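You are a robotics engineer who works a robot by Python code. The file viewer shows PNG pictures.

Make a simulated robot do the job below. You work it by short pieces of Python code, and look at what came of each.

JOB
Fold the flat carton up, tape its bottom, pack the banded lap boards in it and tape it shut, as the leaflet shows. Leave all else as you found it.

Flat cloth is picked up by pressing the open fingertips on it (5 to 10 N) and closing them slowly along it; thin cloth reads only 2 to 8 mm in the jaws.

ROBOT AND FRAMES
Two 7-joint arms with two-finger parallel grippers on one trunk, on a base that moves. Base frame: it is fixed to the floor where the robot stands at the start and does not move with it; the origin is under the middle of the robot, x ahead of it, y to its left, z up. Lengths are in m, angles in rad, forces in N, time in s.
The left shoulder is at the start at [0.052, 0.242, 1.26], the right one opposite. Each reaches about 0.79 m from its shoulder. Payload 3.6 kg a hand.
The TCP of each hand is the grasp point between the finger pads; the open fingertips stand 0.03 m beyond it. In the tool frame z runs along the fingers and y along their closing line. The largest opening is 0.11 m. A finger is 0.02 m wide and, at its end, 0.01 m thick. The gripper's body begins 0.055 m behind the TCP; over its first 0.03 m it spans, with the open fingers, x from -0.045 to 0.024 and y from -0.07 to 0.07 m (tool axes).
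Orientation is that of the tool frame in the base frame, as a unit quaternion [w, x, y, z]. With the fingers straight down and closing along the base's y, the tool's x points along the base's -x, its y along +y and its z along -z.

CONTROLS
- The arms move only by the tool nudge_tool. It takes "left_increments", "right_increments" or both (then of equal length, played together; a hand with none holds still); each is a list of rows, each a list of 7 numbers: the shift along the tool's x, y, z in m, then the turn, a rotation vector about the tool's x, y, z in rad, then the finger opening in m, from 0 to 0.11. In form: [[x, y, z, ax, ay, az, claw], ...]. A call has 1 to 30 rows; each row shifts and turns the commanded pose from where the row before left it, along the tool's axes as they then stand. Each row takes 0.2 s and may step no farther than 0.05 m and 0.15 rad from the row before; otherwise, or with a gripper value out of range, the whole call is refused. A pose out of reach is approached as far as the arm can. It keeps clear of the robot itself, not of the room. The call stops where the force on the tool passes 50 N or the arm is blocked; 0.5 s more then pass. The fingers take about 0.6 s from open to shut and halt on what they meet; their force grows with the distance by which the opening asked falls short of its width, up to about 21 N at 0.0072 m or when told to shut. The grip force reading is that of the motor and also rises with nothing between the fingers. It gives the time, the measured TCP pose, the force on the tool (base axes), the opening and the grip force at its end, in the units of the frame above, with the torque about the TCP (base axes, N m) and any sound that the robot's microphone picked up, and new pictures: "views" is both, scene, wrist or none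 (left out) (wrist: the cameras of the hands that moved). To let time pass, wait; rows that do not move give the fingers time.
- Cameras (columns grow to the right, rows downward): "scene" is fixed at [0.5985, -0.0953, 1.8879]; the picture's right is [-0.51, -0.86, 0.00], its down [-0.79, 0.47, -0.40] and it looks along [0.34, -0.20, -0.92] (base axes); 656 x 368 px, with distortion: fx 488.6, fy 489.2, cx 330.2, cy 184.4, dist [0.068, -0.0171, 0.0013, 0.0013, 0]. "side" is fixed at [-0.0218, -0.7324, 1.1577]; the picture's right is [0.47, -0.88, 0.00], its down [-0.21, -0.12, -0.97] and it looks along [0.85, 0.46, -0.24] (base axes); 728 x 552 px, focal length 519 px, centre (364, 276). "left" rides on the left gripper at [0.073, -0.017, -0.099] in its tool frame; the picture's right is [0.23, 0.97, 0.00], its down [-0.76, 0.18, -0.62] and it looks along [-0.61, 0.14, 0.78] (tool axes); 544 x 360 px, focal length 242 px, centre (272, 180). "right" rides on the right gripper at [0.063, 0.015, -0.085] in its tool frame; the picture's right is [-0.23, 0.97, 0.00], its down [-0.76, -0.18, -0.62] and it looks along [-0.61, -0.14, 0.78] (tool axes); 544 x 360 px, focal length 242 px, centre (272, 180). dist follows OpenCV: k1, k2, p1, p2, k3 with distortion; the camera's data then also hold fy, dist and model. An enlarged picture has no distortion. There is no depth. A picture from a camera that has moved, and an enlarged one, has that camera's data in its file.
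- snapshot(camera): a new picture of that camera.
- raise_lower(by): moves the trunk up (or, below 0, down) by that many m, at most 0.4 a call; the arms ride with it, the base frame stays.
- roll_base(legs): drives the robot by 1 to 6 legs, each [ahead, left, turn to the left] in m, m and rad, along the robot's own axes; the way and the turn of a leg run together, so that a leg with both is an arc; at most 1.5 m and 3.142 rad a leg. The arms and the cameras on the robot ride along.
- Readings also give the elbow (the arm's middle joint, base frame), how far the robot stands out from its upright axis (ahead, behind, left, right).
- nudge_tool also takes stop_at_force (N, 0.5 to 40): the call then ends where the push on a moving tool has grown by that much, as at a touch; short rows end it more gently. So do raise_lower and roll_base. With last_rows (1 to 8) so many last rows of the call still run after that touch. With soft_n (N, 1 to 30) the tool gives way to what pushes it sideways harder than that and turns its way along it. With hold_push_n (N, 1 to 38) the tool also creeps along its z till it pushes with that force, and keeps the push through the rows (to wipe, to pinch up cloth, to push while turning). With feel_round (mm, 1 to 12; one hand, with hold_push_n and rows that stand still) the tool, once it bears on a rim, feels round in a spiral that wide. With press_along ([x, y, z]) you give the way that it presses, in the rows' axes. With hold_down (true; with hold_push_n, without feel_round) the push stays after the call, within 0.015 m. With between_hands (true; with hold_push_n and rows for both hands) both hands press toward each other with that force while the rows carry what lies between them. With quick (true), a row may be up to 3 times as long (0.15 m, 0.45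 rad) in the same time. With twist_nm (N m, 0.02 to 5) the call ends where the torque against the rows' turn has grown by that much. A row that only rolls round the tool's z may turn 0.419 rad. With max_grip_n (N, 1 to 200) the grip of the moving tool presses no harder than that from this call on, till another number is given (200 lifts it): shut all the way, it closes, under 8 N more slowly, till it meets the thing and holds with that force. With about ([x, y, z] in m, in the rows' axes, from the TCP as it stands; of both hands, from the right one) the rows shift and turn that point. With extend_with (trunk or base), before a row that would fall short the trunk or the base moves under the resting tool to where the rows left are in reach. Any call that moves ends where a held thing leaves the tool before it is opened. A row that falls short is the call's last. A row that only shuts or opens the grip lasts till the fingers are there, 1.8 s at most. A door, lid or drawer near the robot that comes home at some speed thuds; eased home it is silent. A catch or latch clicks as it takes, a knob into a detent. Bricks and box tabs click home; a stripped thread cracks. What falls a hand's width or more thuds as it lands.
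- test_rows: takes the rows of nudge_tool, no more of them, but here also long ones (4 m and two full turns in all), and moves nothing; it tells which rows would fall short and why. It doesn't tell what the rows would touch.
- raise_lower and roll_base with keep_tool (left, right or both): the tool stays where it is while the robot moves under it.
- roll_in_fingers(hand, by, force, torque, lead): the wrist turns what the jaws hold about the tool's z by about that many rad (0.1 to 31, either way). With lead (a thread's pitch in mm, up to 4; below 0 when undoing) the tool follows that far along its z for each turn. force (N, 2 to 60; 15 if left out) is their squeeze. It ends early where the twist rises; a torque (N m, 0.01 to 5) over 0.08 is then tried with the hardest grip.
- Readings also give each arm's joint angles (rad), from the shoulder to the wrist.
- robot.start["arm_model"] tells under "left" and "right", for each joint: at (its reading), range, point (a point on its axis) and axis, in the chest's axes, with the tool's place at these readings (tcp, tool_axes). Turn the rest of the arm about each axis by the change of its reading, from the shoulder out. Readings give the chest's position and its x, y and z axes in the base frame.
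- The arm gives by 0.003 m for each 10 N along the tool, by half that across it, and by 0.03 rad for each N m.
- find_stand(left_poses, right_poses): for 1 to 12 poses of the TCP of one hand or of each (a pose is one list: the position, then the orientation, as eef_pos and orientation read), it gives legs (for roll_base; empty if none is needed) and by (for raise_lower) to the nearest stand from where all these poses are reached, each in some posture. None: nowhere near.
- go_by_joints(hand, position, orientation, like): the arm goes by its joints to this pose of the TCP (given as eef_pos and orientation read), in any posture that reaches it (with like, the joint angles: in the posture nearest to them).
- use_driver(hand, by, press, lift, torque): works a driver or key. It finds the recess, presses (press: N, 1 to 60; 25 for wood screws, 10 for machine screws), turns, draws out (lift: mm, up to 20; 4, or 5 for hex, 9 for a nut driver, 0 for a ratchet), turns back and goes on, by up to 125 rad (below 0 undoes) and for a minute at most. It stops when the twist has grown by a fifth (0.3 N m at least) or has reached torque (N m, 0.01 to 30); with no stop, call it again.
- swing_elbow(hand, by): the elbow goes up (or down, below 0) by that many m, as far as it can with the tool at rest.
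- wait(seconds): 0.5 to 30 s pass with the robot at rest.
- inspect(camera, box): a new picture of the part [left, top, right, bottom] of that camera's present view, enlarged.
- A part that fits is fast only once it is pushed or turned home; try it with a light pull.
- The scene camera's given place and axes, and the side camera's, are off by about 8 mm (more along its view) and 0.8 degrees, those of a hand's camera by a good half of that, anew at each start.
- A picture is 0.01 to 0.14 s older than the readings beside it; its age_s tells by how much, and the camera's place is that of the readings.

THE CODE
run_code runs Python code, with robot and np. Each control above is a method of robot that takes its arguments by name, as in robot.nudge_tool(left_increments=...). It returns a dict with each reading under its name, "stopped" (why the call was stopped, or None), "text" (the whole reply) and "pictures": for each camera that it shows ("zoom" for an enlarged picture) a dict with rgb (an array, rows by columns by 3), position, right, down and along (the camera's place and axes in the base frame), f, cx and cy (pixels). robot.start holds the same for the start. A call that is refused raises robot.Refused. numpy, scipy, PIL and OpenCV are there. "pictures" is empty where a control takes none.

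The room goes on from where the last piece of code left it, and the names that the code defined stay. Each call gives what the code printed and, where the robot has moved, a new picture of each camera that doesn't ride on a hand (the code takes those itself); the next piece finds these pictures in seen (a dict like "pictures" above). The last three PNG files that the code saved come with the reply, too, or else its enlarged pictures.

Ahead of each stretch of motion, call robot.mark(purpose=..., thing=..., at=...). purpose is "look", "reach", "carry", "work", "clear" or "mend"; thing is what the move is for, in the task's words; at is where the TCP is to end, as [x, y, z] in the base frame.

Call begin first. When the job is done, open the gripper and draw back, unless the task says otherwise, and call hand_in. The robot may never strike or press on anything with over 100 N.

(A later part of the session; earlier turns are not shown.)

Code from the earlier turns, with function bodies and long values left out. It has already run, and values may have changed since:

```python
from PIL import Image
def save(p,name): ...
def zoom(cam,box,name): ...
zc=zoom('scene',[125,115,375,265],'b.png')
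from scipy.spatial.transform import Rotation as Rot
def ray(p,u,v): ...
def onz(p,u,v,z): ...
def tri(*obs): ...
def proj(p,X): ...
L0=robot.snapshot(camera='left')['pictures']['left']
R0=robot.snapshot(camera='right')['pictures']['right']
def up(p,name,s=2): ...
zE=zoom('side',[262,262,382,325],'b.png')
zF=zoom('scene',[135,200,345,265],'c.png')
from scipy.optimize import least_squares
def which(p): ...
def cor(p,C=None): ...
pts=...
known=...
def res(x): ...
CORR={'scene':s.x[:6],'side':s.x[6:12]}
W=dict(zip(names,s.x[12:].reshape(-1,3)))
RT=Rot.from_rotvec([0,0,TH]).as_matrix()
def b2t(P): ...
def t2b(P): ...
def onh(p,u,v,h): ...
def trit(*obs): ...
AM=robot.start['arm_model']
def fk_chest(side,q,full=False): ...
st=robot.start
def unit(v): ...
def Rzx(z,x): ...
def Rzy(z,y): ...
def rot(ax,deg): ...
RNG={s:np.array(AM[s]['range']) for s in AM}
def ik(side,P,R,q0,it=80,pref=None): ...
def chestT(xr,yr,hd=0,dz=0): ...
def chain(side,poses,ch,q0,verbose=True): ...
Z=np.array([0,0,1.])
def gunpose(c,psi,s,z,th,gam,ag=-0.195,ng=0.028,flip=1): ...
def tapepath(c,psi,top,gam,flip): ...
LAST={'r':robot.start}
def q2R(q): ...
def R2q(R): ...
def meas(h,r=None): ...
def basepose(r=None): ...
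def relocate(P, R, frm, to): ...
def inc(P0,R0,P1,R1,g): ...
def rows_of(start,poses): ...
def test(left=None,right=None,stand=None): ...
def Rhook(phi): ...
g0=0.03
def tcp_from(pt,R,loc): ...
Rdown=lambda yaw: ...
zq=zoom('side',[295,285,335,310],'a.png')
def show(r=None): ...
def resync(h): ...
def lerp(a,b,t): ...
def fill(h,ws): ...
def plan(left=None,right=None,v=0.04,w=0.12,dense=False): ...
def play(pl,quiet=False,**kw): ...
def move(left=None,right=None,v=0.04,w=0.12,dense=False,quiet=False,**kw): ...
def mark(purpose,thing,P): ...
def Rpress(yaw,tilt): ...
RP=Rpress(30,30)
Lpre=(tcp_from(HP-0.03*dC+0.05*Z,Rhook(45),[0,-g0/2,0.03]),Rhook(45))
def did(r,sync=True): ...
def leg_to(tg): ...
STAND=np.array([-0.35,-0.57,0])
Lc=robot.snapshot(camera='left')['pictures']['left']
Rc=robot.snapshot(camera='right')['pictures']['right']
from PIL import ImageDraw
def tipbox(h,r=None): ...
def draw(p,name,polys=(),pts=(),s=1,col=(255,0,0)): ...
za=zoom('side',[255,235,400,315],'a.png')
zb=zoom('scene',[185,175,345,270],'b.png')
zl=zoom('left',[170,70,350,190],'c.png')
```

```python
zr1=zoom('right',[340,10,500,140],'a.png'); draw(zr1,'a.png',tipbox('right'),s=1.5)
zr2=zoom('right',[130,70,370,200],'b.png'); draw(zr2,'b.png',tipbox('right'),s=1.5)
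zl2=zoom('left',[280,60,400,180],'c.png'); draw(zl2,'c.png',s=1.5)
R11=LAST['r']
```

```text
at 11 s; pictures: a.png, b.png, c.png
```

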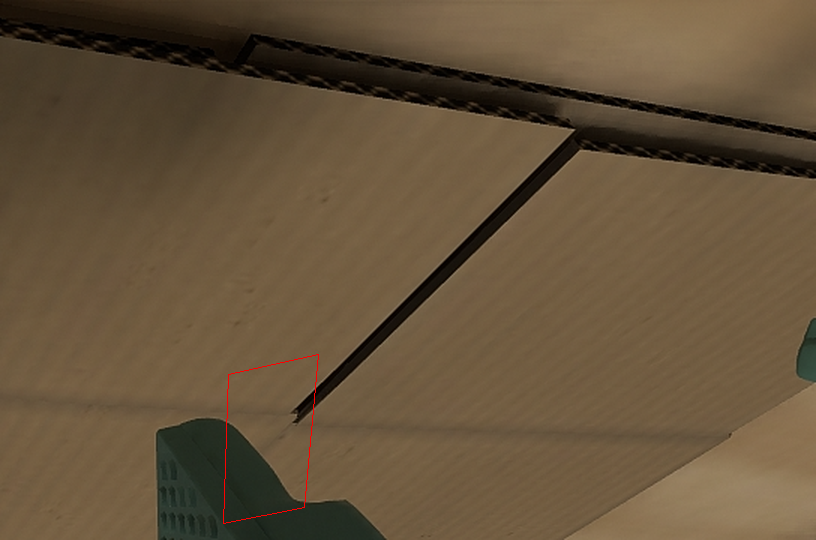

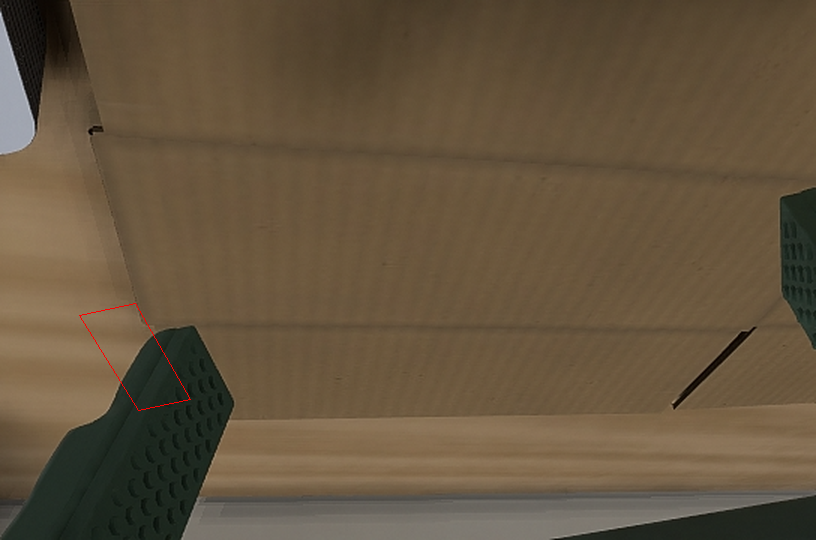

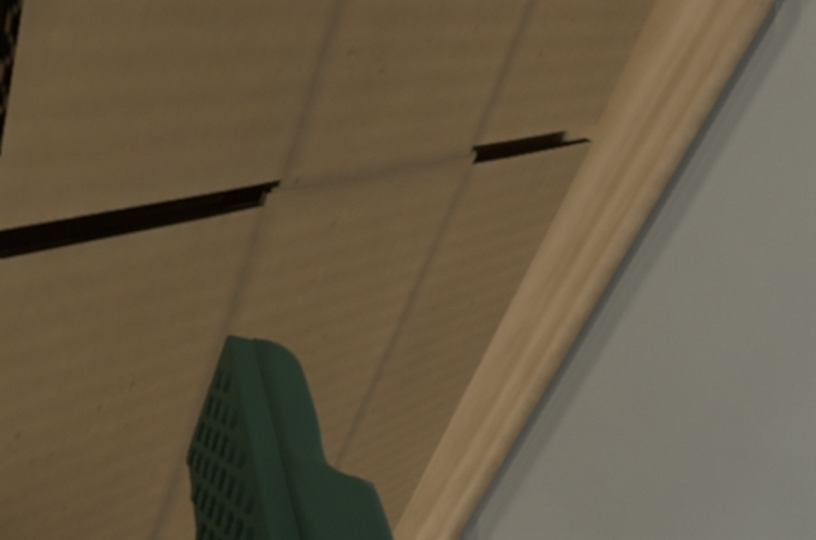

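```python
CORR['left']=np.zeros(6);CORR['right']=np.zeros(6)
for p in (zr1,zr2,Rc,R0): p['cam']='right'
for p in (zl,zl2,Lc,L0): p['cam']='left'
def zoom(cam,box,name=None):
    r=robot.inspect(camera=cam,box=[int(b) for b in box]); p=r['pictures']['zoom']; p['cam']=cam
    if name: save(p,name)
    return p
def snap(cam,name=None,s=2):
    p=robot.snapshot(camera=cam)['pictures'][cam]; p['cam']=cam
    if name: up(p,name,s)
    return p
def cor(p,C=None):
    C=C or CORR
    n=p.get('cam') or which(p)
    q=dict(p)
    if n in ('scene','side'):
        R=Rot.from_rotvec(C[n][3:]).as_matrix(); q['position']=np.array(p['position'])+C[n][:3]
    else:
        M=np.c_[p['right'],p['down'],p['along']]
        R=Rot.from_rotvec(M@C[n][3:]).as_matrix(); q['position']=np.array(p['position'])+M@C[n][:3]
    for k in ('right','down','along'): q[k]=R@np.array(p[k])
    return q
k=1/1.5
pts['sn']+=[(zr1,580*k,151*k),(zl,351*k,186*k)]
pts['sni']+=[(zr1,296*k,423*k),(zl2,280*k,181*k)]
pts['sfi']+=[(zr2,753*k,332*k),(zl2,473*k,147*k)]
pts['snC']=[(zF,277,223),(zr1,574*k,129*k),(zl,326*k,217*k)]
pts['sniC']=[(zF,271,113),(zr1,293*k,412*k),(zl2,263*k,206*k)]
pts['sfD']=[(zc,241,63),(zr2,675*k,409*k),(zl2,565*k,131*k)]
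pts['Acorner']=[(zr1,252*k,42*k),(zq,526,447),(zF,381,212)]
pts['bodyD']=[(zr1,730*k,437*k),(zF,32,143),(zE,214,195)]
def tp(h,loc,r=R11): P,R=meas(h,r); return t2b(P+R@np.array(loc))
gl=0.0305/2;gr=0.055
known=known[:4]+[(tp('left',[0,-gl-.005,.03]),za,266*k,484*k),(tp('left',[0,gl+.005,.03]),za,339*k,384*k),
 (tp('right',[0,gr+.005,.03]),za,618*k,375*k),(tp('right',[0,-gr-.005,.03]),za,989*k,412*k),
 (tp('left',[0,gl+.009,.029]),zb,177*k,375*k),(tp('right',[-.01,gr+.005,.03]),zb,507*k,258*k),
 (tp('left',[.01,-gl,.03]),zl,343*k,238*k),(tp('left',[.01,gl,.03]),zl,590*k,291*k),(tp('left',[-.01,gl,.03]),zl,548*k,414*k),
 (tp('left',[.01,gr,.03],st),L0,726/2,296/2),(tp('left',[-.01,gr,.03],st),L0,700/2,345/2),(tp('left',[.01,-gr,.03],st),L0,346/2,216/2),
 (tp('right',[.01,gr,.03]),zr1,157*k,431*k),(tp('right',[.01,gr,.03]),zr2,781*k,197*k),(tp('right',[-.01,gr,.03]),zr2,782*k,296*k),(tp('right',[.01,-gr,.03]),zr2,193*k,325*k),(tp('right',[-.01,-gr,.03]),zr2,234*k,404*k)]
names=list(pts); cams=['scene','side','left','right']
X0=np.array([tri(*[(cor(p),u,v) for p,u,v in pts[n]])[0] for n in names])
def res(x):
    C={c:x[6*i:6*i+6] for i,c in enumerate(cams)}; X=x[24:].reshape(-1,3); r=[]
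    for n,c in C.items(): s_=1 if n in('scene','side') else .6; r+=list(c[:3]/0.008/s_)+list(c[3:]/0.012/s_)
    for n,P in zip(names,X):
        for p,u,v in pts[n]:
            q=cor(p,C); mm=p['f']/np.linalg.norm(P-q['position'])*0.001
            r+=list((proj(q,P)-[u,v])/np.hypot(0.8 if p['f']<600 else 1.3,0.6*mm))
    for P,p,u,v in known:
        q=cor(p,C); mm=p['f']/np.linalg.norm(P-q['position'])*0.001
        r+=list((proj(q,P)-[u,v])/np.hypot(1,0.8*mm))
    d=dict(zip(names,X))
    r+=[(d['tnl'][2]-d['tnr'][2])/0.001,(d['tfl'][2]-d['tnr'][2])/0.002,(d['b1'][2]-d['b2'][2])/0.001,(d['b1'][2]-d['b3'][2])/0.001]
    r+=[(d['tfl']-d['tnl'])@(d['tnr']-d['tnl'])/0.002,(d['Acorner'][2]-d['tnl'][2]-0.003)/0.001]
    return np.array(r)
s=least_squares(res,np.r_[np.concatenate([CORR[c] for c in cams]),X0.ravel()],loss='soft_l1')
CORR={c:s.x[6*i:6*i+6] for i,c in enumerate(cams)}
print(CORR,s.cost)
W=dict(zip(names,s.x[24:].reshape(-1,3)))
for n in names: print(n,b2t(W[n]),tri(*[(cor(p),u,v) for p,u,v in pts[n]])[1])
for P,p,u,v in known: print(p.get('cam') or which(p),np.round(proj(cor(p),P)-[u,v],1),end='; ')
```

```text
{'scene': array([ 0.0046,  0.0054,  0.014 , -0.    ,  0.0037,  0.0143]), 'side': array([-0.0062, -0.0043,  0.0004,  0.0043,  0.0026, -0.0126]), 'left': array([-0.0008,  0.0006,  0.0036, -0.0007,  0.0117,  0.0066]), 'right': array([-0.0008,  0.0023, -0.0245,  0.0157,  0.001 ,  0.0084])} 32.822616680237424
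tnl [ 0.0085  0.0168 -0.0047] [0.0003, 0.0003]
tnr [ 0.0066 -1.1826 -0.005 ] [0.0002, 0.0002]
tfl [ 0.5749  0.0163 -0.0047] [0.0, 0.0]
g [ 0.0268 -1.1889 -0.005 ] [0.0004, 0.0004]
cnl [ 0.1085 -0.1529  0.003 ] [0.0002, 0.0002]
cfl [ 0.3827 -0.1295  0.003 ] [0.0003, 0.0003]
cfr [ 0.4243 -0.5621  0.0093] [0.0001, 0.0001]
sn [ 0.124  -0.3255  0.0089] [0.0002, 0.0004, 0.0002, 0.0005]
sni [ 0.2124 -0.3183  0.0086] [0.0007, 0.001, 0.0006, 0.0006]
sfi [ 0.3097 -0.3099  0.0087] [0.0006, 0.0003, 0.0004, 0.0005]
b1 [ 0.0864 -0.6593  0.0254] [0.0002, 0.0002]
b2 [ 0.0897 -0.7295  0.0256] [0.0001, 0.0001]
b3 [ 0.2318 -0.7229  0.0254] [0.0, 0.0]
roller [ 0.1253 -1.1505  0.0511] [0.0001, 0.0001]
hub [ 0.1661 -1.0363  0.0532] [0.0001, 0.0001]
pl [ 0.1124 -0.9696 -0.0019] [0.0002, 0.0002]
lf1 [ 0.5209 -0.6737  0.2635] [0.0005, 0.0005]
lf2 [ 0.3739 -0.6689 -0.0006] [0.0001, 0.0001]
lf3 [ 0.3512 -1.0885  0.0014] [0.0, 0.0]
snC [ 0.1208 -0.3315  0.0082] [0.0003, 0.0002, 0.0002]
sniC [ 0.2084 -0.324   0.0089] [0.0005, 0.0003, 0.0007]
sfD [ 0.3925 -0.3035  0.0088] [0.0025, 0.0031, 0.0048]
Acorner [ 0.1267 -0.4069 -0.0012] [0.0002, 0.0007, 0.0006]
bodyD [ 0.1977 -0.1416  0.002 ] [0.0001, 0.0008, 0.0007]
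side [-1.1 -0.6]; side [0.8 0.8]; side [-1.2  0.1]; side [ 0.5 -0.1]; side [-2.8 -1.5]; side [-4.3 -1.3]; side [1.9 1. ]; side [-0.2  1.1]; scene [0.3 3.8]; scene [-0.  -0.8]; left [7.7 0.3]; left [ 1.  -1.3]; left [-0.4  1.2]; left [-0.2 -0.8]; left [-1.1  0.6]; left [ 1.3 -0.2]; right [-1.5 -1.4]; right [-1.5 -0.7]; right [-0.9 -0.5]; right [-0.4  0.4]; right [0.9 1.9];
at 11 s; pictures: none, as the robot has not moved
```

```python
OT=np.array([1.0418,0.3152,0.7793])
for h in ('left','right'): resync(h)
dC=unit([0.9964,0.085,0]); lC=np.cross(Z,dC)
HP=np.array([0.124,-0.3255,0])+0.027*lC
def hookpose(s,z,phi,g=g0): R=Rhook(phi); return (tcp_from(HP+s*dC+z*Z,R,[0,-g/2,0.03]),R,g)
PRESS=np.array([0.172,-0.485,0.013])
def presspose(dz): return (tcp_from(PRESS+dz*Z,RP,[0.01,0,0.03]),RP,0.11)
print(RP)
test(left=[hookpose(-0.008,0.0085,45)],right=[presspose(-0.006)])
mark('reach','flat carton',hookpose(-0.008,0.0085,45)[0])
r=move(left=[hookpose(-0.014,0.025,45),hookpose(-0.008,0.0085,45)],right=[presspose(0.04),presspose(0.025)],v=[0.025,0.008])
zl=zoom('left',[190,70,310,160],'a.png'); draw(zl,'a.png',tipbox('left'),[b2t(W[n]) for n in ('sn','snC')],s=1.5)
za=zoom('side',[280,275,330,312],'b.png'); draw(za,'b.png',tipbox('left'),[b2t(W[n]) for n in ('sn','snC')])
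```

```text
[[-0.75  -0.5    0.433]
 [-0.433  0.866  0.25 ]
 [-0.5    0.    -0.866]]
every row is in reach
t 12.4 stopped None
L P [ 0.1032 -0.2996  0.0392] dcmd [-0.  -0.6  1.1] [ 0.1 -0.1 -0.2] F [0.7 0.6 1.9] T [ 0.02 -0.01  0.03] gap 0.03 0.0
   q [ 0.09  0.65 -0.57  1.87  0.22 -1.1  -0.32] elb [-0.27 -0.16  0.22]
R P [ 0.1666 -0.486   0.0695] dcmd [-0.1 -2.2 -0.5] [ 0.1 -0.2  0.3] F [-0.6 -0.1  0.4] T [0.02 0.01 0.01] gap 0.11 0.1
   q [ 1.33 -0.04 -1.97  1.18 -2.54  0.94 -2.26] elb [-0.   -0.78  0.37]
base [-0.3438 -0.5686  0.1104] out [0.563, 0.323, 0.496, 0.301] chest [-0.313 -0.574  0.483] ["left joints allow a turn about the tool's z of: [4.014, -2.094]", "right joints allow a turn about the tool's z of: [5.585, -1.222]"]
at 12 s; pictures: scene, side, a.png, b.png
```

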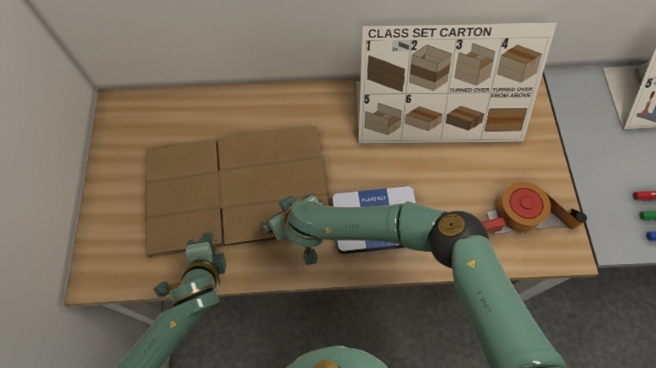

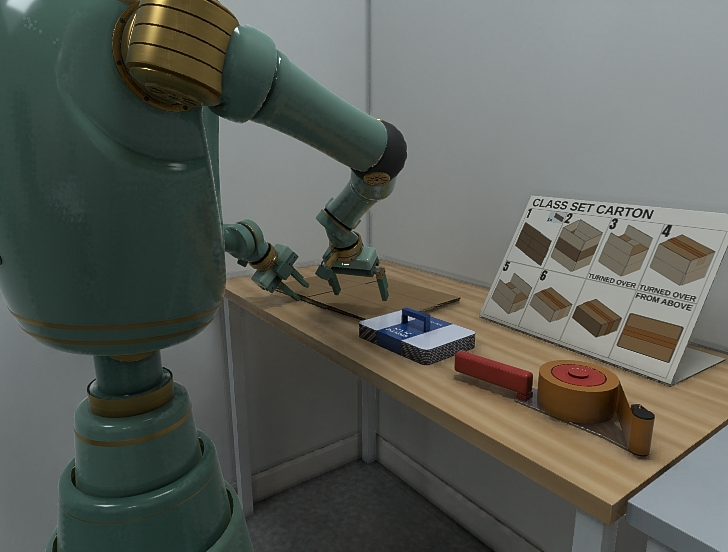

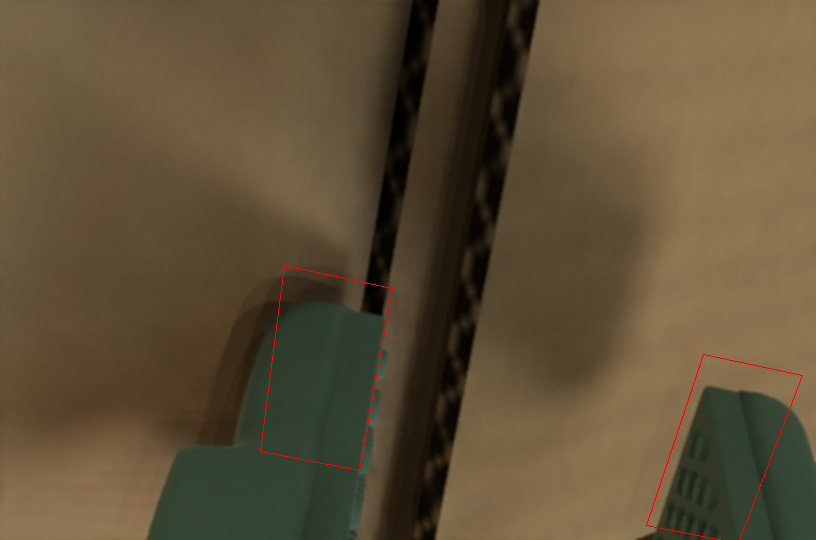

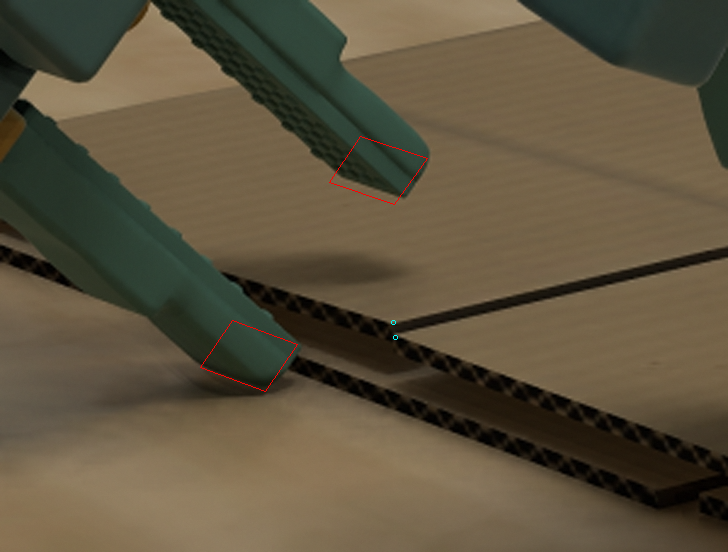

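```python
mark('work','flat carton',hookpose(0.0065,0.019,35)[0])
r=move(left=[hookpose(0.002,0.0085,45),hookpose(0.0045,0.011,44),hookpose(0.0065,0.019,35)],v=0.005,w=0.06)
zl=zoom('left',[190,70,310,160],'a.png')
za=zoom('side',[270,270,345,320],'b.png')
```

```text
t 14.1 stopped None
L P [ 0.1131 -0.3     0.047 ] dcmd [-0.8  0.6  1.5] [ 0.5 -0.2 -0.1] F [ 0.5 -0.1 -0.1] T [-0.02  0.04  0.02] gap 0.0304 0.1
   q [ 0.03  0.62 -0.55  1.84 -0.07 -0.93 -0.25] elb [-0.28 -0.16  0.22]
R P [ 0.167  -0.4863  0.0696] dcmd [-0.5 -1.9 -0.6] [ 0.1 -0.2  0.3] F [-0.2  0.1  0. ] T [ 0.    0.02 -0.01] gap 0.11 0.1
   q [ 1.33 -0.04 -1.97  1.18 -2.54  0.94 -2.26] elb [-0.01 -0.78  0.37]
base [-0.3438 -0.5686  0.1104] out [0.564, 0.323, 0.488, 0.301] chest [-0.313 -0.573  0.483] ["left joints allow a turn about the tool's z of: [4.189, -2.094]"]
at 14 s; pictures: scene, side, a.png, b.png
```

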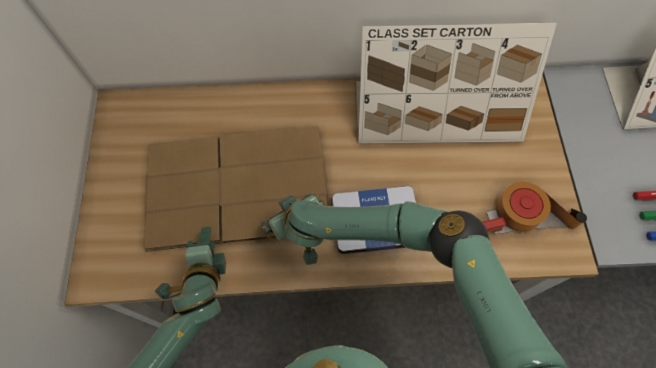

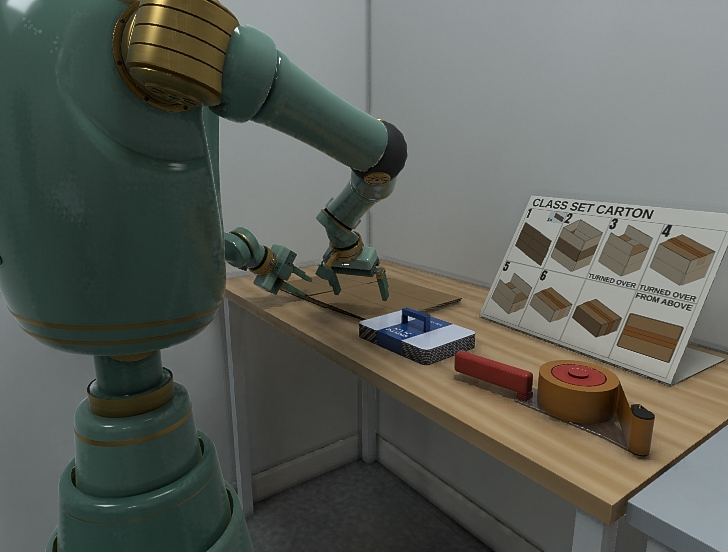

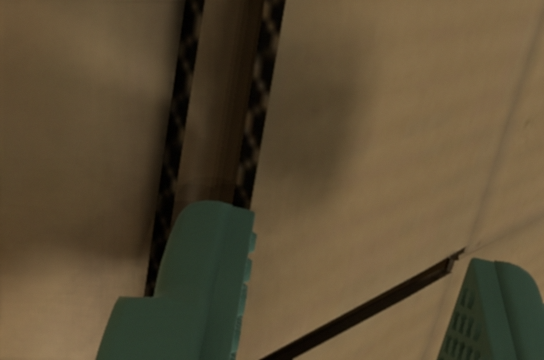

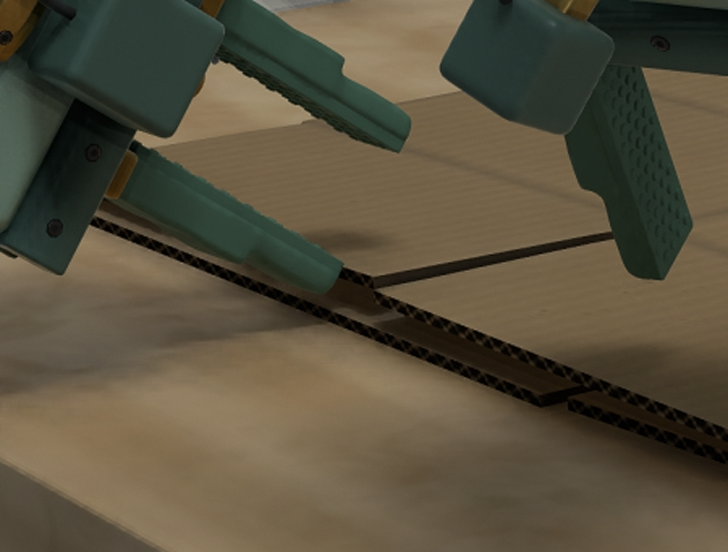

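```python
zl=zoom('left',[200,60,380,180],'a.png'); draw(zl,'a.png',tipbox('left'),s=1.5)
za=zoom('side',[285,277,325,307],'b.png'); draw(za,'b.png',tipbox('left'))
zs1=zoom('scene',[135,120,345,260]); draw(zs1,'c.png',tipbox('left'),[b2t(W[n]) for n in ('sn','snC','sni','sfi','cnl','cfl','cfr')],s=1.5)
print(tipbox('left')[0])
```

```text
[array([ 0.1296, -0.3088,  0.0174]), array([ 0.1279, -0.2889,  0.0172]), array([ 0.1222, -0.2895,  0.009 ]), array([ 0.1239, -0.3094,  0.0092])]
at 14 s; pictures: a.png, b.png, c.png
```

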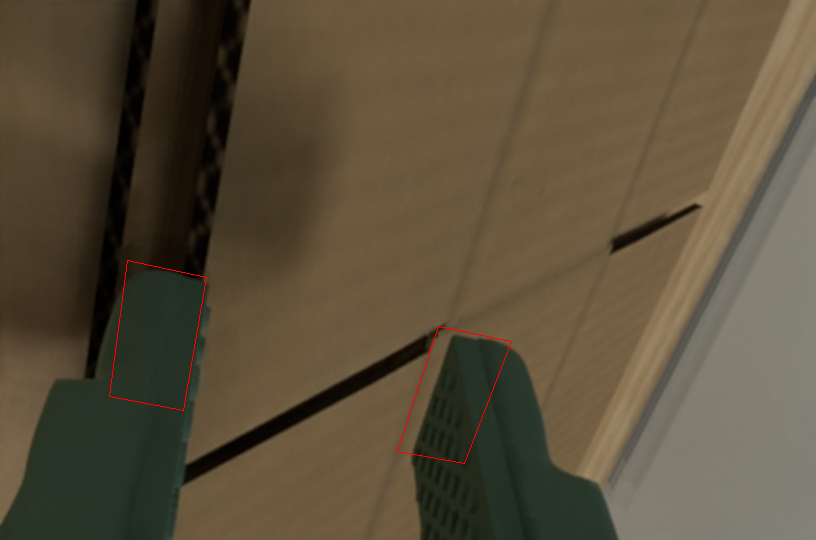

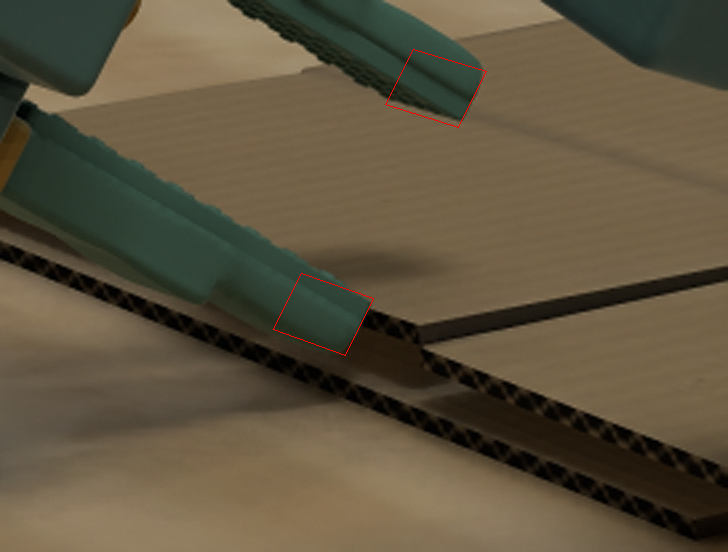

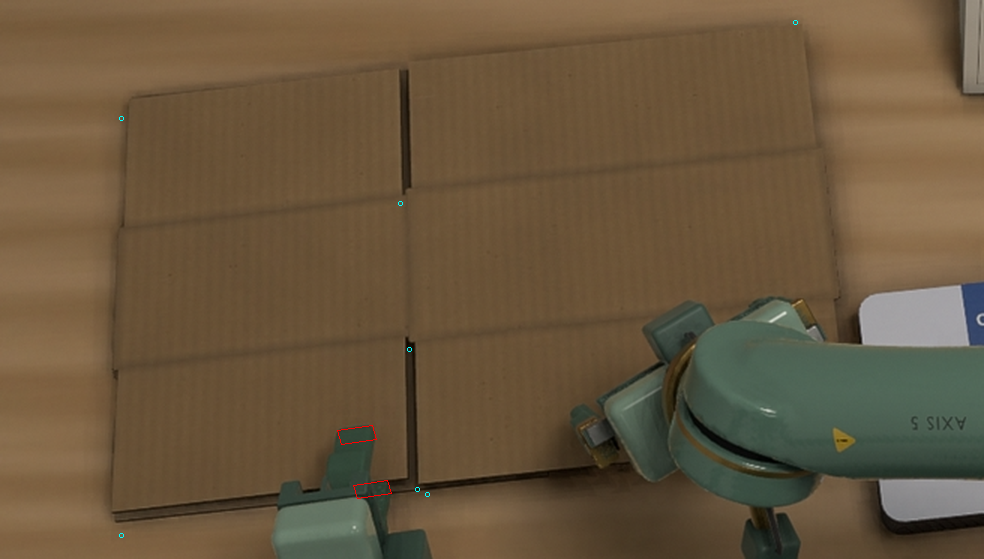

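```python
zr=zoom('right',[380,0,544,120],'a.png'); draw(zr,'a.png',tipbox('left'),s=1.5)
print('D corner',trit((za,418,325),(zs1,407*k,478*k)))
print('C corner',trit((za,422,346),(zs1,418*k,484*k)))
print('A corner',trit((za,694,521),(zs1,571*k,478*k)))
print('sni',trit((zl,445*k,324*k),(zs1,406*k,338*k)))
print('cnl',onh(zs1,113*k,512*k,0.0075),'cfl',onh(zs1,130*k,98*k,0.0075),'cfr',onh(zs1,803*k,25*k,0.0135))
```

```text
D corner (array([ 0.1312, -0.3197,  0.0152]), [0.0001, 0.0001])
C corner (array([ 0.1278, -0.3261,  0.0137]), [0.0004, 0.0004])
A corner (array([ 0.1256, -0.4138,  0.0083]), [0.0021, 0.0021])
sni (array([ 0.2194, -0.3161,  0.015 ]), [0.0004, 0.0004])
cnl [ 0.1229 -0.1467  0.0075] cfl [ 0.3974 -0.1337  0.0075] cfr [ 0.4222 -0.5667  0.0135]
at 14 s; pictures: a.png
```

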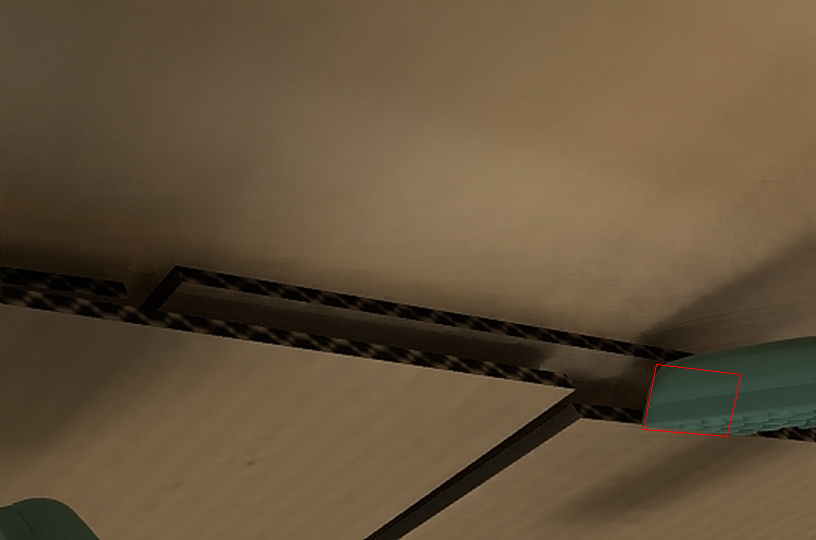

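```python
dC=unit([0.9989,0.0473,0]); lC=np.cross(Z,dC)
HP=np.array([0.1312,-0.3197,0])+0.03*lC
HR=np.array([0.1278,-0.3261,0])-0.14*lC
def RhookR(phi): return Rzx(dC*np.cos(np.radians(phi))-Z*np.sin(np.radians(phi)),-lC)
def hookR(s,z,phi,g=0.04): R=RhookR(phi); return (tcp_from(HR+s*dC+z*Z,R,[0,g/2,0.03]),R,g)
seqR=[hookR(-0.02,0.05,45),hookR(-0.008,0.0085,40),hookR(0.005,0.03,30),hookR(0.04,0.04,28),(HR+0.012*dC+0.06*Z,RhookR(28))]
seqL=[hookpose(-0.008,0.0175,30,.045),hookpose(-0.008,0.0135,25,.05),hookpose(-0.008,0.0135,25,.05),hookpose(0.02,0.014,25,.05),(HP+0.012*dC+0.06*Z,Rhook(28))]
# stand up
def both(P,R,ang=0):
    # P,R: pose of the left hand; right hand follows, swung about the shared corner by ang
    z=R[:,2]; corner=P-0.033*R[:,0]; M=rot(z,ang)
    return (corner+M@(-0.143*R[:,0]),M@R@rot(Z,180))
for P,R,a in [(np.array([0.18,-0.33,0.2]),Rhook(55),20),(np.array([0.26,-0.42,0.285]),Rhook(90),60),(np.array([0.26,-0.45,0.285]),rot(Z,-10)@Rhook(90),125),(np.array([0.26,-0.47,0.285]),rot(Z,-25)@Rhook(90),90)]:
    seqL.append((P,R)); seqR.append(both(P,R,a))
test(left=seqL,right=seqR)
print([np.round(p[0],3) for p in seqR])
```

```text
right hand would fall short: row 2, 3, 4, 5, 6, 8, 9 (row 2: joint 2, 5 at its end (1 is at the shoulder); short by 0.015 m and 0.035 rad; another posture of the arm reaches the last pose; with extend_with the robot looks for a place from which the rows are in reach)
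[array([ 0.107, -0.467,  0.085]), array([ 0.116, -0.467,  0.043]), array([ 0.123, -0.466,  0.062]), array([ 0.157, -0.465,  0.072]), array([ 0.146, -0.465,  0.06 ]), array([ 0.148, -0.499,  0.172]), array([ 0.141, -0.53 ,  0.285]), array([ 0.15 , -0.387,  0.285]), array([ 0.115, -0.446,  0.285])]
at 14 s; pictures: scene, side
```

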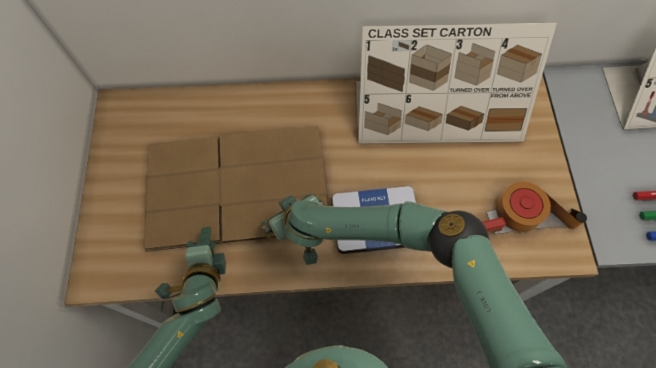

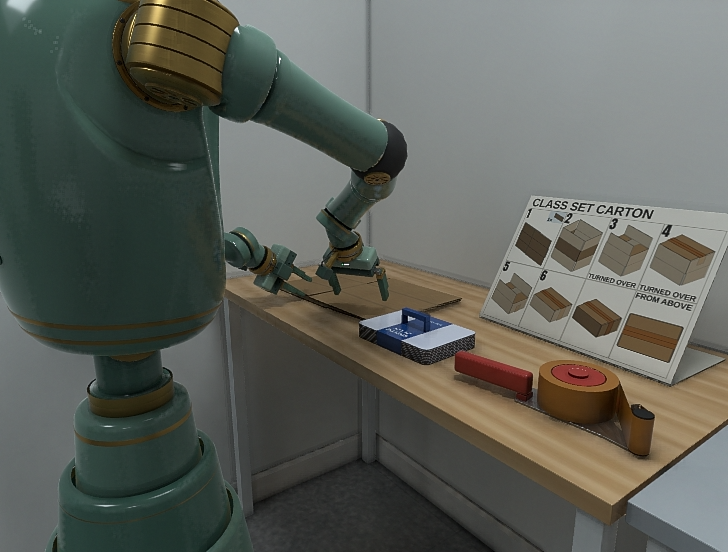

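```python
def rod(a,t):
    K=np.array([[0,-a[2],a[1]],[a[2],0,-a[0]],[-a[1],a[0],0]]); return np.eye(3)+np.sin(t)*K+(1-np.cos(t))*K@K
ZC={s:fk_chest(s,np.zeros(7),True) for s in AM}
def sp1(a,u,v):
    u=u-a*(a@u); v=v-a*(a@v); return np.arctan2(a@np.cross(u,v),u@v)
def dec3(a1,a2,a3,R):
    v=R@a3; c=a1@a2; al=(c*(a2@a3)-a1@v)/(c*c-1); be=(c*(a1@v)-a2@a3)/(c*c-1); n=np.cross(a1,a2)
    g2=(1-al*al-be*be-2*al*be*c)/(n@n)
    if g2<0: return []
    out=[]
    for sg in (1,-1):
        z=al*a1+be*a2+sg*np.sqrt(g2)*n; t2=sp1(a2,a3,z); t1=sp1(a1,z,v)
        Rr=(rod(a1,t1)@rod(a2,t2)).T@R; u=unit(np.cross(a3,[0.3,0.9,0.1])); out.append((t1,t2,sp1(a3,u,Rr@u)))
    return out
Q4=np.linspace(0.2,2.513,400)
D4={s:np.array([np.linalg.norm(ZC[s][2][3]+rod(ZC[s][3][3],t)@(ZC[s][2][5]-ZC[s][2][3])-ZC[s][2][1]) for t in Q4]) for s in AM}
def aik(s,P,R,sw):
    P0,R0,p,a=ZC[s]; Rr=R@R0.T; Wp=P-Rr@(P0-p[5]); d=Wp-p[1]; L=np.linalg.norm(d)
    if L>D4[s][0] or L<D4[s][-1]: return []
    q4=np.interp(-L,-D4[s],Q4); w0=p[3]+rod(a[3],q4)@(p[5]-p[3])-p[1]; e0=p[3]-p[1]
    u0=unit(w0);v0=unit(e0-u0*(u0@e0)); u=d/L; dn=unit(-Z+u*u[2]+[-0.01,0,0]); dn=unit(dn-u*(u@dn))
    v=rod(u,np.radians(sw)*(1 if s=='left' else -1))@dn
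    Rs=np.c_[u,v,np.cross(u,v)]@np.c_[u0,v0,np.cross(u0,v0)].T
    lo,hi=RNG[s].T; out=[]
    for t in dec3(a[0],a[1],a[2],Rs):
        if not all(lo[i]<t[i]<hi[i] for i in range(3)): continue
        for ww in dec3(a[4],a[5],a[6],(Rs@rod(a[3],q4)).T@Rr):
            q=np.r_[t,q4,ww]
            if np.all(q>lo) and np.all(q<hi): out.append((q,p[1]+Rs@e0,Wp))
    return out
def chest_now():
    r=LAST['r']; return b2t(r['chest position']),RT.T@np.array(r['chest axes']).T
def options(s,P,R,ch=None,sws=range(0,121,10)):
    cp,cr=ch or chest_now(); out=[]
    for sw in sws:
        for q,e,w in aik(s,cr.T@(np.array(P)-cp),cr.T@R,sw): out.append((sw,q,cp+cr@e,cp+cr@w))
    return out
def margin(s,q): lo,hi=RNG[s].T; return np.min(np.minimum(q-lo,hi-q))
def dppath(s,poses,ch=None,q0=None,sub=0.06,ymax=-0.075,verbose=True,jump=0.7):
    ps=[(np.array(poses[0][0]),poses[0][1],0)];idx=[0]
    for p in poses[1:]:
        a=ps[-1];b=(np.array(p[0]),p[1],0)
        m=int(np.ceil(max(np.linalg.norm(b[0]-a[0])/sub,np.linalg.norm(Rot.from_matrix(a[1].T@b[1]).as_rotvec())/(sub*3),1)))
        ps+=[lerp(a,b,(i+1)/m) for i in range(m)]; idx.append(len(ps)-1)
    prev=None
    for i,(P,R,_) in enumerate(ps):
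        op=[o for o in options(s,P,R,ch,range(0,121,6)) if o[2][1]<ymax]
        cur=[]
        for o in op:
            c=0.02/(margin(s,o[1])+0.02)**1.0+0.02*((o[0]-55)/40)**2
            if prev is None: cur.append((c+(0 if q0 is None else 10*np.abs(o[1]-q0).max()),[o]))
            else:
                cs=[(pc+c+np.sum((o[1]-pp[-1][1])**2),j) for j,(pc,pp) in enumerate(prev) if np.abs(o[1]-pp[-1][1]).max()<jump]
                if cs: cc,j=min(cs); cur.append((cc,prev[j][1]+[o]))
        if not cur:
            if verbose: print(s,'fails before waypoint',int(np.searchsorted(idx,i)),'options there',len(op))
            return None
        prev=cur
    c,path=min(prev,key=lambda x:x[0])
    if verbose:
        for i in idx: o=path[i]; print(s[0],o[0],np.round(o[1],2),'m %.2f'%margin(s,o[1]),'elb',np.round(o[2],2),'wr',np.round(o[3],2))
    return c,[path[i] for i in idx],min(margin(s,o[1]) for o in path)
for o in options('right',*meas('right')): print(o[0],np.round(o[1],2),np.round(o[2],2))
print()
for o in options('right',*seqR[1][:2]): print(o[0],np.round(o[1],2),np.round(o[2],2))
_=dppath('right',seqR);_=dppath('left',seqL)
_=dppath('right',[meas('right')]+seqR,q0=LAST['r']['right_joint angles'])
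```

```text
0 [ 0.51 -0.34 -0.52  1.17  0.29 -1.4   0.49] [-0.15 -0.7   0.23]
0 [ 0.51 -0.34 -0.52  1.17  2.64  1.4   2.83] [-0.15 -0.7   0.23]
10 [ 0.56 -0.26 -0.66  1.17  0.4  -1.4   0.6 ] [-0.14 -0.72  0.23]
10 [ 0.56 -0.26 -0.66  1.17  2.74  1.4   2.94] [-0.14 -0.72  0.23]
20 [ 0.62 -0.19 -0.79  1.17  0.5  -1.4   0.7 ] [-0.12 -0.74  0.23]
30 [ 0.7  -0.13 -0.93  1.17  0.59 -1.38  0.8 ] [-0.1  -0.75  0.24]
40 [ 0.77 -0.08 -1.07  1.17  0.68 -1.35  0.9 ] [-0.09 -0.77  0.25]
50 [ 0.86 -0.04 -1.21  1.17  0.77 -1.3   0.99] [-0.07 -0.78  0.27]
60 [ 0.95 -0.01 -1.35  1.17  0.84 -1.25  1.07] [-0.05 -0.78  0.28]
70 [ 1.04  0.   -1.5   1.17  0.91 -1.19  1.15] [-0.04 -0.79  0.3 ]
80 [ 1.13 -0.   -1.65  1.17  0.98 -1.11  1.22] [-0.03 -0.79  0.32]
80 [ 1.13 -0.   -1.65  1.17 -2.77  1.11 -2.52] [-0.03 -0.79  0.32]
90 [ 1.22 -0.01 -1.8   1.17  1.04 -1.03  1.29] [-0.01 -0.78  0.34]
90 [ 1.22 -0.01 -1.8   1.17 -2.65  1.03 -2.4 ] [-0.01 -0.78  0.34]
100 [ 1.31 -0.04 -1.94  1.17  1.1  -0.95  1.36] [-0.01 -0.78  0.37]
100 [ 1.31 -0.04 -1.94  1.17 -2.55  0.95 -2.28] [-0.01 -0.78  0.37]
110 [ 1.39 -0.08 -2.09  1.17  1.15 -0.86  1.42] [ 0.   -0.76  0.39]
110 [ 1.39 -0.08 -2.09  1.17 -2.44  0.86 -2.17] [ 0.   -0.76  0.39]
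120 [ 1.47 -0.13 -2.23  1.17  1.2  -0.76  1.48] [ 0.   -0.75  0.41]
120 [ 1.47 -0.13 -2.23  1.17 -2.34  0.76 -2.05] [ 0.   -0.75  0.41]

0 [ 0.29 -0.34 -0.81  1.15 -0.48 -1.16 -0.2 ] [-0.21 -0.69  0.2 ]
0 [ 0.29 -0.34 -0.81  1.15  2.02  1.16  2.3 ] [-0.21 -0.69  0.2 ]
10 [ 0.37 -0.28 -0.93  1.15 -0.36 -1.24 -0.09] [-0.2  -0.71  0.2 ]
10 [ 0.37 -0.28 -0.93  1.15  2.1   1.24  2.36] [-0.2  -0.71  0.2 ]
20 [ 0.45 -0.23 -1.06  1.15 -0.23 -1.32  0.02] [-0.18 -0.72  0.21]
20 [ 0.45 -0.23 -1.06  1.15  2.17  1.32  2.42] [-0.18 -0.72  0.21]
30 [ 0.53 -0.19 -1.19  1.15 -0.1  -1.38  0.14] [-0.15 -0.73  0.21]
30 [ 0.53 -0.19 -1.19  1.15  2.26  1.38  2.49] [-0.15 -0.73  0.21]
40 [ 0.62 -0.16 -1.33  1.15  0.03 -1.43  0.25] [-0.13 -0.74  0.22]
40 [ 0.62 -0.16 -1.33  1.15  2.35  1.43  2.57] [-0.13 -0.74  0.22]
50 [ 0.71 -0.14 -1.46  1.15  0.15 -1.47  0.37] [-0.11 -0.74  0.24]
50 [ 0.71 -0.14 -1.46  1.15  2.44  1.47  2.65] [-0.11 -0.74  0.24]
60 [ 0.8  -0.14 -1.6   1.15  0.28 -1.5   0.48] [-0.09 -0.74  0.25]
60 [ 0.8  -0.14 -1.6   1.15  2.54  1.5   2.75] [-0.09 -0.74  0.25]
70 [ 0.9  -0.15 -1.73  1.15  0.39 -1.51  0.58] [-0.08 -0.74  0.27]
70 [ 0.9  -0.15 -1.73  1.15  2.65  1.51  2.84] [-0.08 -0.74  0.27]
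80 [ 0.99 -0.17 -1.87  1.15  0.51 -1.51  0.69] [-0.06 -0.73  0.29]
80 [ 0.99 -0.17 -1.87  1.15  2.77  1.51  2.95] [-0.06 -0.73  0.29]
90 [ 1.07 -0.2  -2.    1.15  0.61 -1.5   0.78] [-0.05 -0.73  0.3 ]
100 [ 1.16 -0.25 -2.13  1.15  0.72 -1.47  0.87] [-0.04 -0.72  0.32]
110 [ 1.23 -0.3  -2.26  1.15  0.81 -1.43  0.96] [-0.04 -0.7   0.34]
120 [ 1.3  -0.36 -2.38  1.15  0.9  -1.37  1.03] [-0.03 -0.69  0.36]
right fails before waypoint 7 options there 0
l 84 [ 0.45  0.93 -1.24  1.84 -0.25 -1.07  0.46] m 0.67 elb [-0.21 -0.1   0.29] wr [-0.06 -0.3   0.15]
l 84 [ 0.41  0.91 -1.24  1.8  -0.41 -1.08  0.58] m 0.72 elb [-0.22 -0.1   0.28] wr [-0.07 -0.3   0.13]
l 84 [ 0.41  0.91 -1.24  1.8  -0.41 -1.08  0.58] m 0.72 elb [-0.22 -0.1   0.28] wr [-0.07 -0.3   0.13]
l 84 [ 0.49  0.88 -1.27  1.72 -0.38 -1.03  0.56] m 0.79 elb [-0.2  -0.11  0.28] wr [-0.04 -0.3   0.13]
l 84 [ 0.54  0.9  -1.27  1.76 -0.24 -1.03  0.46] m 0.75 elb [-0.19 -0.11  0.29] wr [-0.03 -0.3   0.15]
l 72 [ 0.95  0.85 -1.08  1.95  1.07 -1.59 -0.05] m 0.56 elb [-0.11 -0.11  0.34] wr [ 0.07 -0.34  0.36]
l 66 [ 1.46  0.26 -1.13  0.95  1.95 -2.2  -0.14] m 0.66 elb [ 0.01 -0.28  0.43] wr [ 0.26 -0.42  0.48]
l 66 [ 1.47  0.18 -1.14  0.9   1.94 -2.19 -0.29] m 0.58 elb [ 0.01 -0.3   0.43] wr [ 0.26 -0.45  0.48]
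l 66 [ 1.48  0.13 -1.14  0.85  1.92 -2.17 -0.55] m 0.53 elb [ 0.02 -0.32  0.44] wr [ 0.26 -0.47  0.48]
right fails before waypoint 8 options there 0
at 14 s; pictures: none, as the robot has not moved
```

```python
HANDPTS=np.array([[x,y,0.03] for x in (-.01,.01) for y in (-.065,.065)]+[[x,y,z] for x in (-.045,.024) for y in (-.07,.07) for z in (-.055,-.11)]+[[0.09,0,-0.08],[0.09,0,-0.12]])
def sweep(s,qa,qb,n=9):
    cp,cr=chest_now()
    for t in np.linspace(0,1,n):
        q=np.array(qa)*(1-t)+np.array(qb)*t; P,R,pp,_=fk_chest(s,q,True); P=cp+cr@P;R=cr@R; H=P+HANDPTS@R.T
        print('%.2f'%t,np.round(P,3),'min',np.round(H.min(0),3),'max',np.round(H.max(0),3),'elb',np.round(cp+cr@pp[3],2))
hov=hookR(-0.03,0.07,45)
op=[o for o in options('right',*hov[:2]) if o[1][5]<0]
for o in op: print(o[0],np.round(o[1],2))
qb=[o for o in op if o[0]==60][0][1]
sweep('right',LAST['r']['right_joint angles'],qb)
Pm,Rm=meas('right')
qa=[o for o in options('right',Pm+[-0.04,-0.06,0.08],Rm) if o[1][5]>0 and o[0]==100][0][1]
print(qa);sweep('right',qa,qb)
```

```text
0 [ 0.27 -0.33 -0.84  1.44 -0.22 -1.49 -0.3 ]
10 [ 0.36 -0.26 -0.95  1.44 -0.08 -1.58 -0.16]
20 [ 0.46 -0.2  -1.06  1.44  0.05 -1.65 -0.02]
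30 [ 0.56 -0.15 -1.18  1.44  0.19 -1.72  0.11]
40 [ 0.66 -0.12 -1.3   1.44  0.32 -1.76  0.25]
50 [ 0.77 -0.09 -1.42  1.44  0.45 -1.79  0.38]
60 [ 0.88 -0.08 -1.55  1.44  0.57 -1.79  0.5 ]
70 [ 0.99 -0.09 -1.67  1.44  0.68 -1.78  0.62]
80 [ 1.1  -0.11 -1.8   1.44  0.78 -1.75  0.72]
90 [ 1.21 -0.14 -1.92  1.44  0.88 -1.71  0.81]
100 [ 1.31 -0.18 -2.04  1.44  0.96 -1.64  0.9 ]
110 [ 1.41 -0.24 -2.15  1.44  1.03 -1.57  0.97]
120 [ 1.5  -0.3  -2.26  1.44  1.09 -1.48  1.04]
0.00 [ 0.166 -0.488  0.07 ] min [ 0.046 -0.586  0.039] max [ 0.219 -0.419  0.188] elb [-0.   -0.78  0.37]
0.12 [ 0.099 -0.414  0.078] min [-0.01  -0.535  0.016] max [ 0.144 -0.344  0.215] elb [-0.01 -0.77  0.36]
0.25 [ 0.059 -0.355  0.122] min [-0.032 -0.492  0.051] max [ 0.123 -0.295  0.244] elb [-0.02 -0.77  0.34]
0.38 [ 0.057 -0.322  0.177] min [-0.029 -0.442  0.116] max [ 0.131 -0.288  0.278] elb [-0.02 -0.77  0.33]
0.50 [ 0.085 -0.319  0.217] min [-0.022 -0.45   0.172] max [ 0.157 -0.267  0.312] elb [-0.03 -0.77  0.31]
0.62 [ 0.122 -0.344  0.222] min [-0.013 -0.474  0.149] max [ 0.187 -0.281  0.302] elb [-0.04 -0.77  0.3 ]
0.75 [ 0.143 -0.383  0.194] min [ 0.019 -0.507  0.123] max [ 0.182 -0.328  0.286] elb [-0.05 -0.76  0.29]
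0.88 [ 0.135 -0.428  0.148] min [-0.002 -0.542  0.076] max [ 0.189 -0.38   0.263] elb [-0.06 -0.76  0.28]
1.00 [ 0.097 -0.468  0.105] min [-0.032 -0.562  0.038] max [ 0.165 -0.422  0.233] elb [-0.07 -0.76  0.27]
[ 1.4699  0.2404 -1.891   1.7118 -2.6666  1.1955 -2.219 ]
0.00 [ 0.127 -0.547  0.149] min [ 0.007 -0.645  0.118] max [ 0.18  -0.478  0.267] elb [ 0.01 -0.86  0.41]
0.12 [ 0.059 -0.473  0.145] min [-0.043 -0.594  0.084] max [ 0.111 -0.402  0.282] elb [ 0.   -0.85  0.39]
0.25 [ 0.014 -0.407  0.179] min [-0.066 -0.542  0.11 ] max [ 0.086 -0.344  0.304] elb [-0.   -0.84  0.37]
0.38 [ 0.01  -0.361  0.231] min [-0.059 -0.488  0.171] max [ 0.097 -0.319  0.334] elb [-0.01 -0.82  0.35]
0.50 [ 0.046 -0.343  0.269] min [-0.046 -0.466  0.223] max [ 0.116 -0.3    0.36 ] elb [-0.02 -0.81  0.33]
0.62 [ 0.097 -0.354  0.269] min [-0.032 -0.484  0.189] max [ 0.164 -0.297  0.341] elb [-0.03 -0.8   0.31]
0.75 [ 0.135 -0.385  0.228] min [ 0.009 -0.519  0.154] max [ 0.175 -0.333  0.316] elb [-0.04 -0.79  0.3 ]
0.88 [ 0.135 -0.427  0.165] min [-0.001 -0.547  0.092] max [ 0.188 -0.385  0.277] elb [-0.06 -0.77  0.28]
1.00 [ 0.097 -0.468  0.105] min [-0.032 -0.562  0.038] max [ 0.165 -0.422  0.233] elb [-0.07 -0.76  0.27]
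at 14 s; pictures: none, as the robot has not moved
```

```python
Pa=np.array([0.13,-0.65,0.17])
qa=[o for o in options('right',Pa,Rm) if o[1][5]>0 and o[0]==100][0][1]
hov=(hookR(-0.03,0.09,45)[0]+[0,-0.04,0],RhookR(45))
qb=[o for o in options('right',*hov) if o[1][5]<0 and o[0]==60][0][1]
print(qa,qb);sweep('right',qa,qb)
test(right=[(Pm+[0,-0.01,0.05],Rm),(Pa,Rm)])
```

```text
[ 1.5084  0.5735 -1.8784  1.9308 -2.6387  1.1426 -2.3318] [ 0.8861  0.0502 -1.5062  1.6346  0.6205 -1.8837  0.5041]
0.00 [ 0.13 -0.65  0.17] min [ 0.01  -0.748  0.139] max [ 0.183 -0.582  0.288] elb [-0.02 -0.96  0.43]
0.12 [ 0.071 -0.563  0.169] min [-0.034 -0.686  0.107] max [ 0.122 -0.492  0.306] elb [-0.02 -0.94  0.41]
0.25 [ 0.034 -0.489  0.206] min [-0.052 -0.625  0.135] max [ 0.098 -0.429  0.327] elb [-0.02 -0.92  0.39]
0.38 [ 0.035 -0.439  0.257] min [-0.041 -0.562  0.191] max [ 0.115 -0.403  0.35 ] elb [-0.02 -0.9   0.36]
0.50 [ 0.07  -0.42   0.292] min [-0.031 -0.546  0.239] max [ 0.141 -0.372  0.379] elb [-0.02 -0.88  0.34]
0.62 [ 0.117 -0.428  0.288] min [-0.016 -0.558  0.206] max [ 0.184 -0.369  0.359] elb [-0.03 -0.86  0.32]
0.75 [ 0.147 -0.452  0.245] min [ 0.02  -0.581  0.17 ] max [ 0.187 -0.399  0.331] elb [-0.04 -0.84  0.3 ]
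0.88 [ 0.14  -0.481  0.182] min [ 0.003 -0.598  0.11 ] max [ 0.193 -0.437  0.295] elb [-0.05 -0.82  0.28]
1.00 [ 0.097 -0.508  0.125] min [-0.032 -0.602  0.058] max [ 0.165 -0.462  0.253] elb [-0.07 -0.8   0.26]
every row is in reach
at 14 s; pictures: scene, side
```

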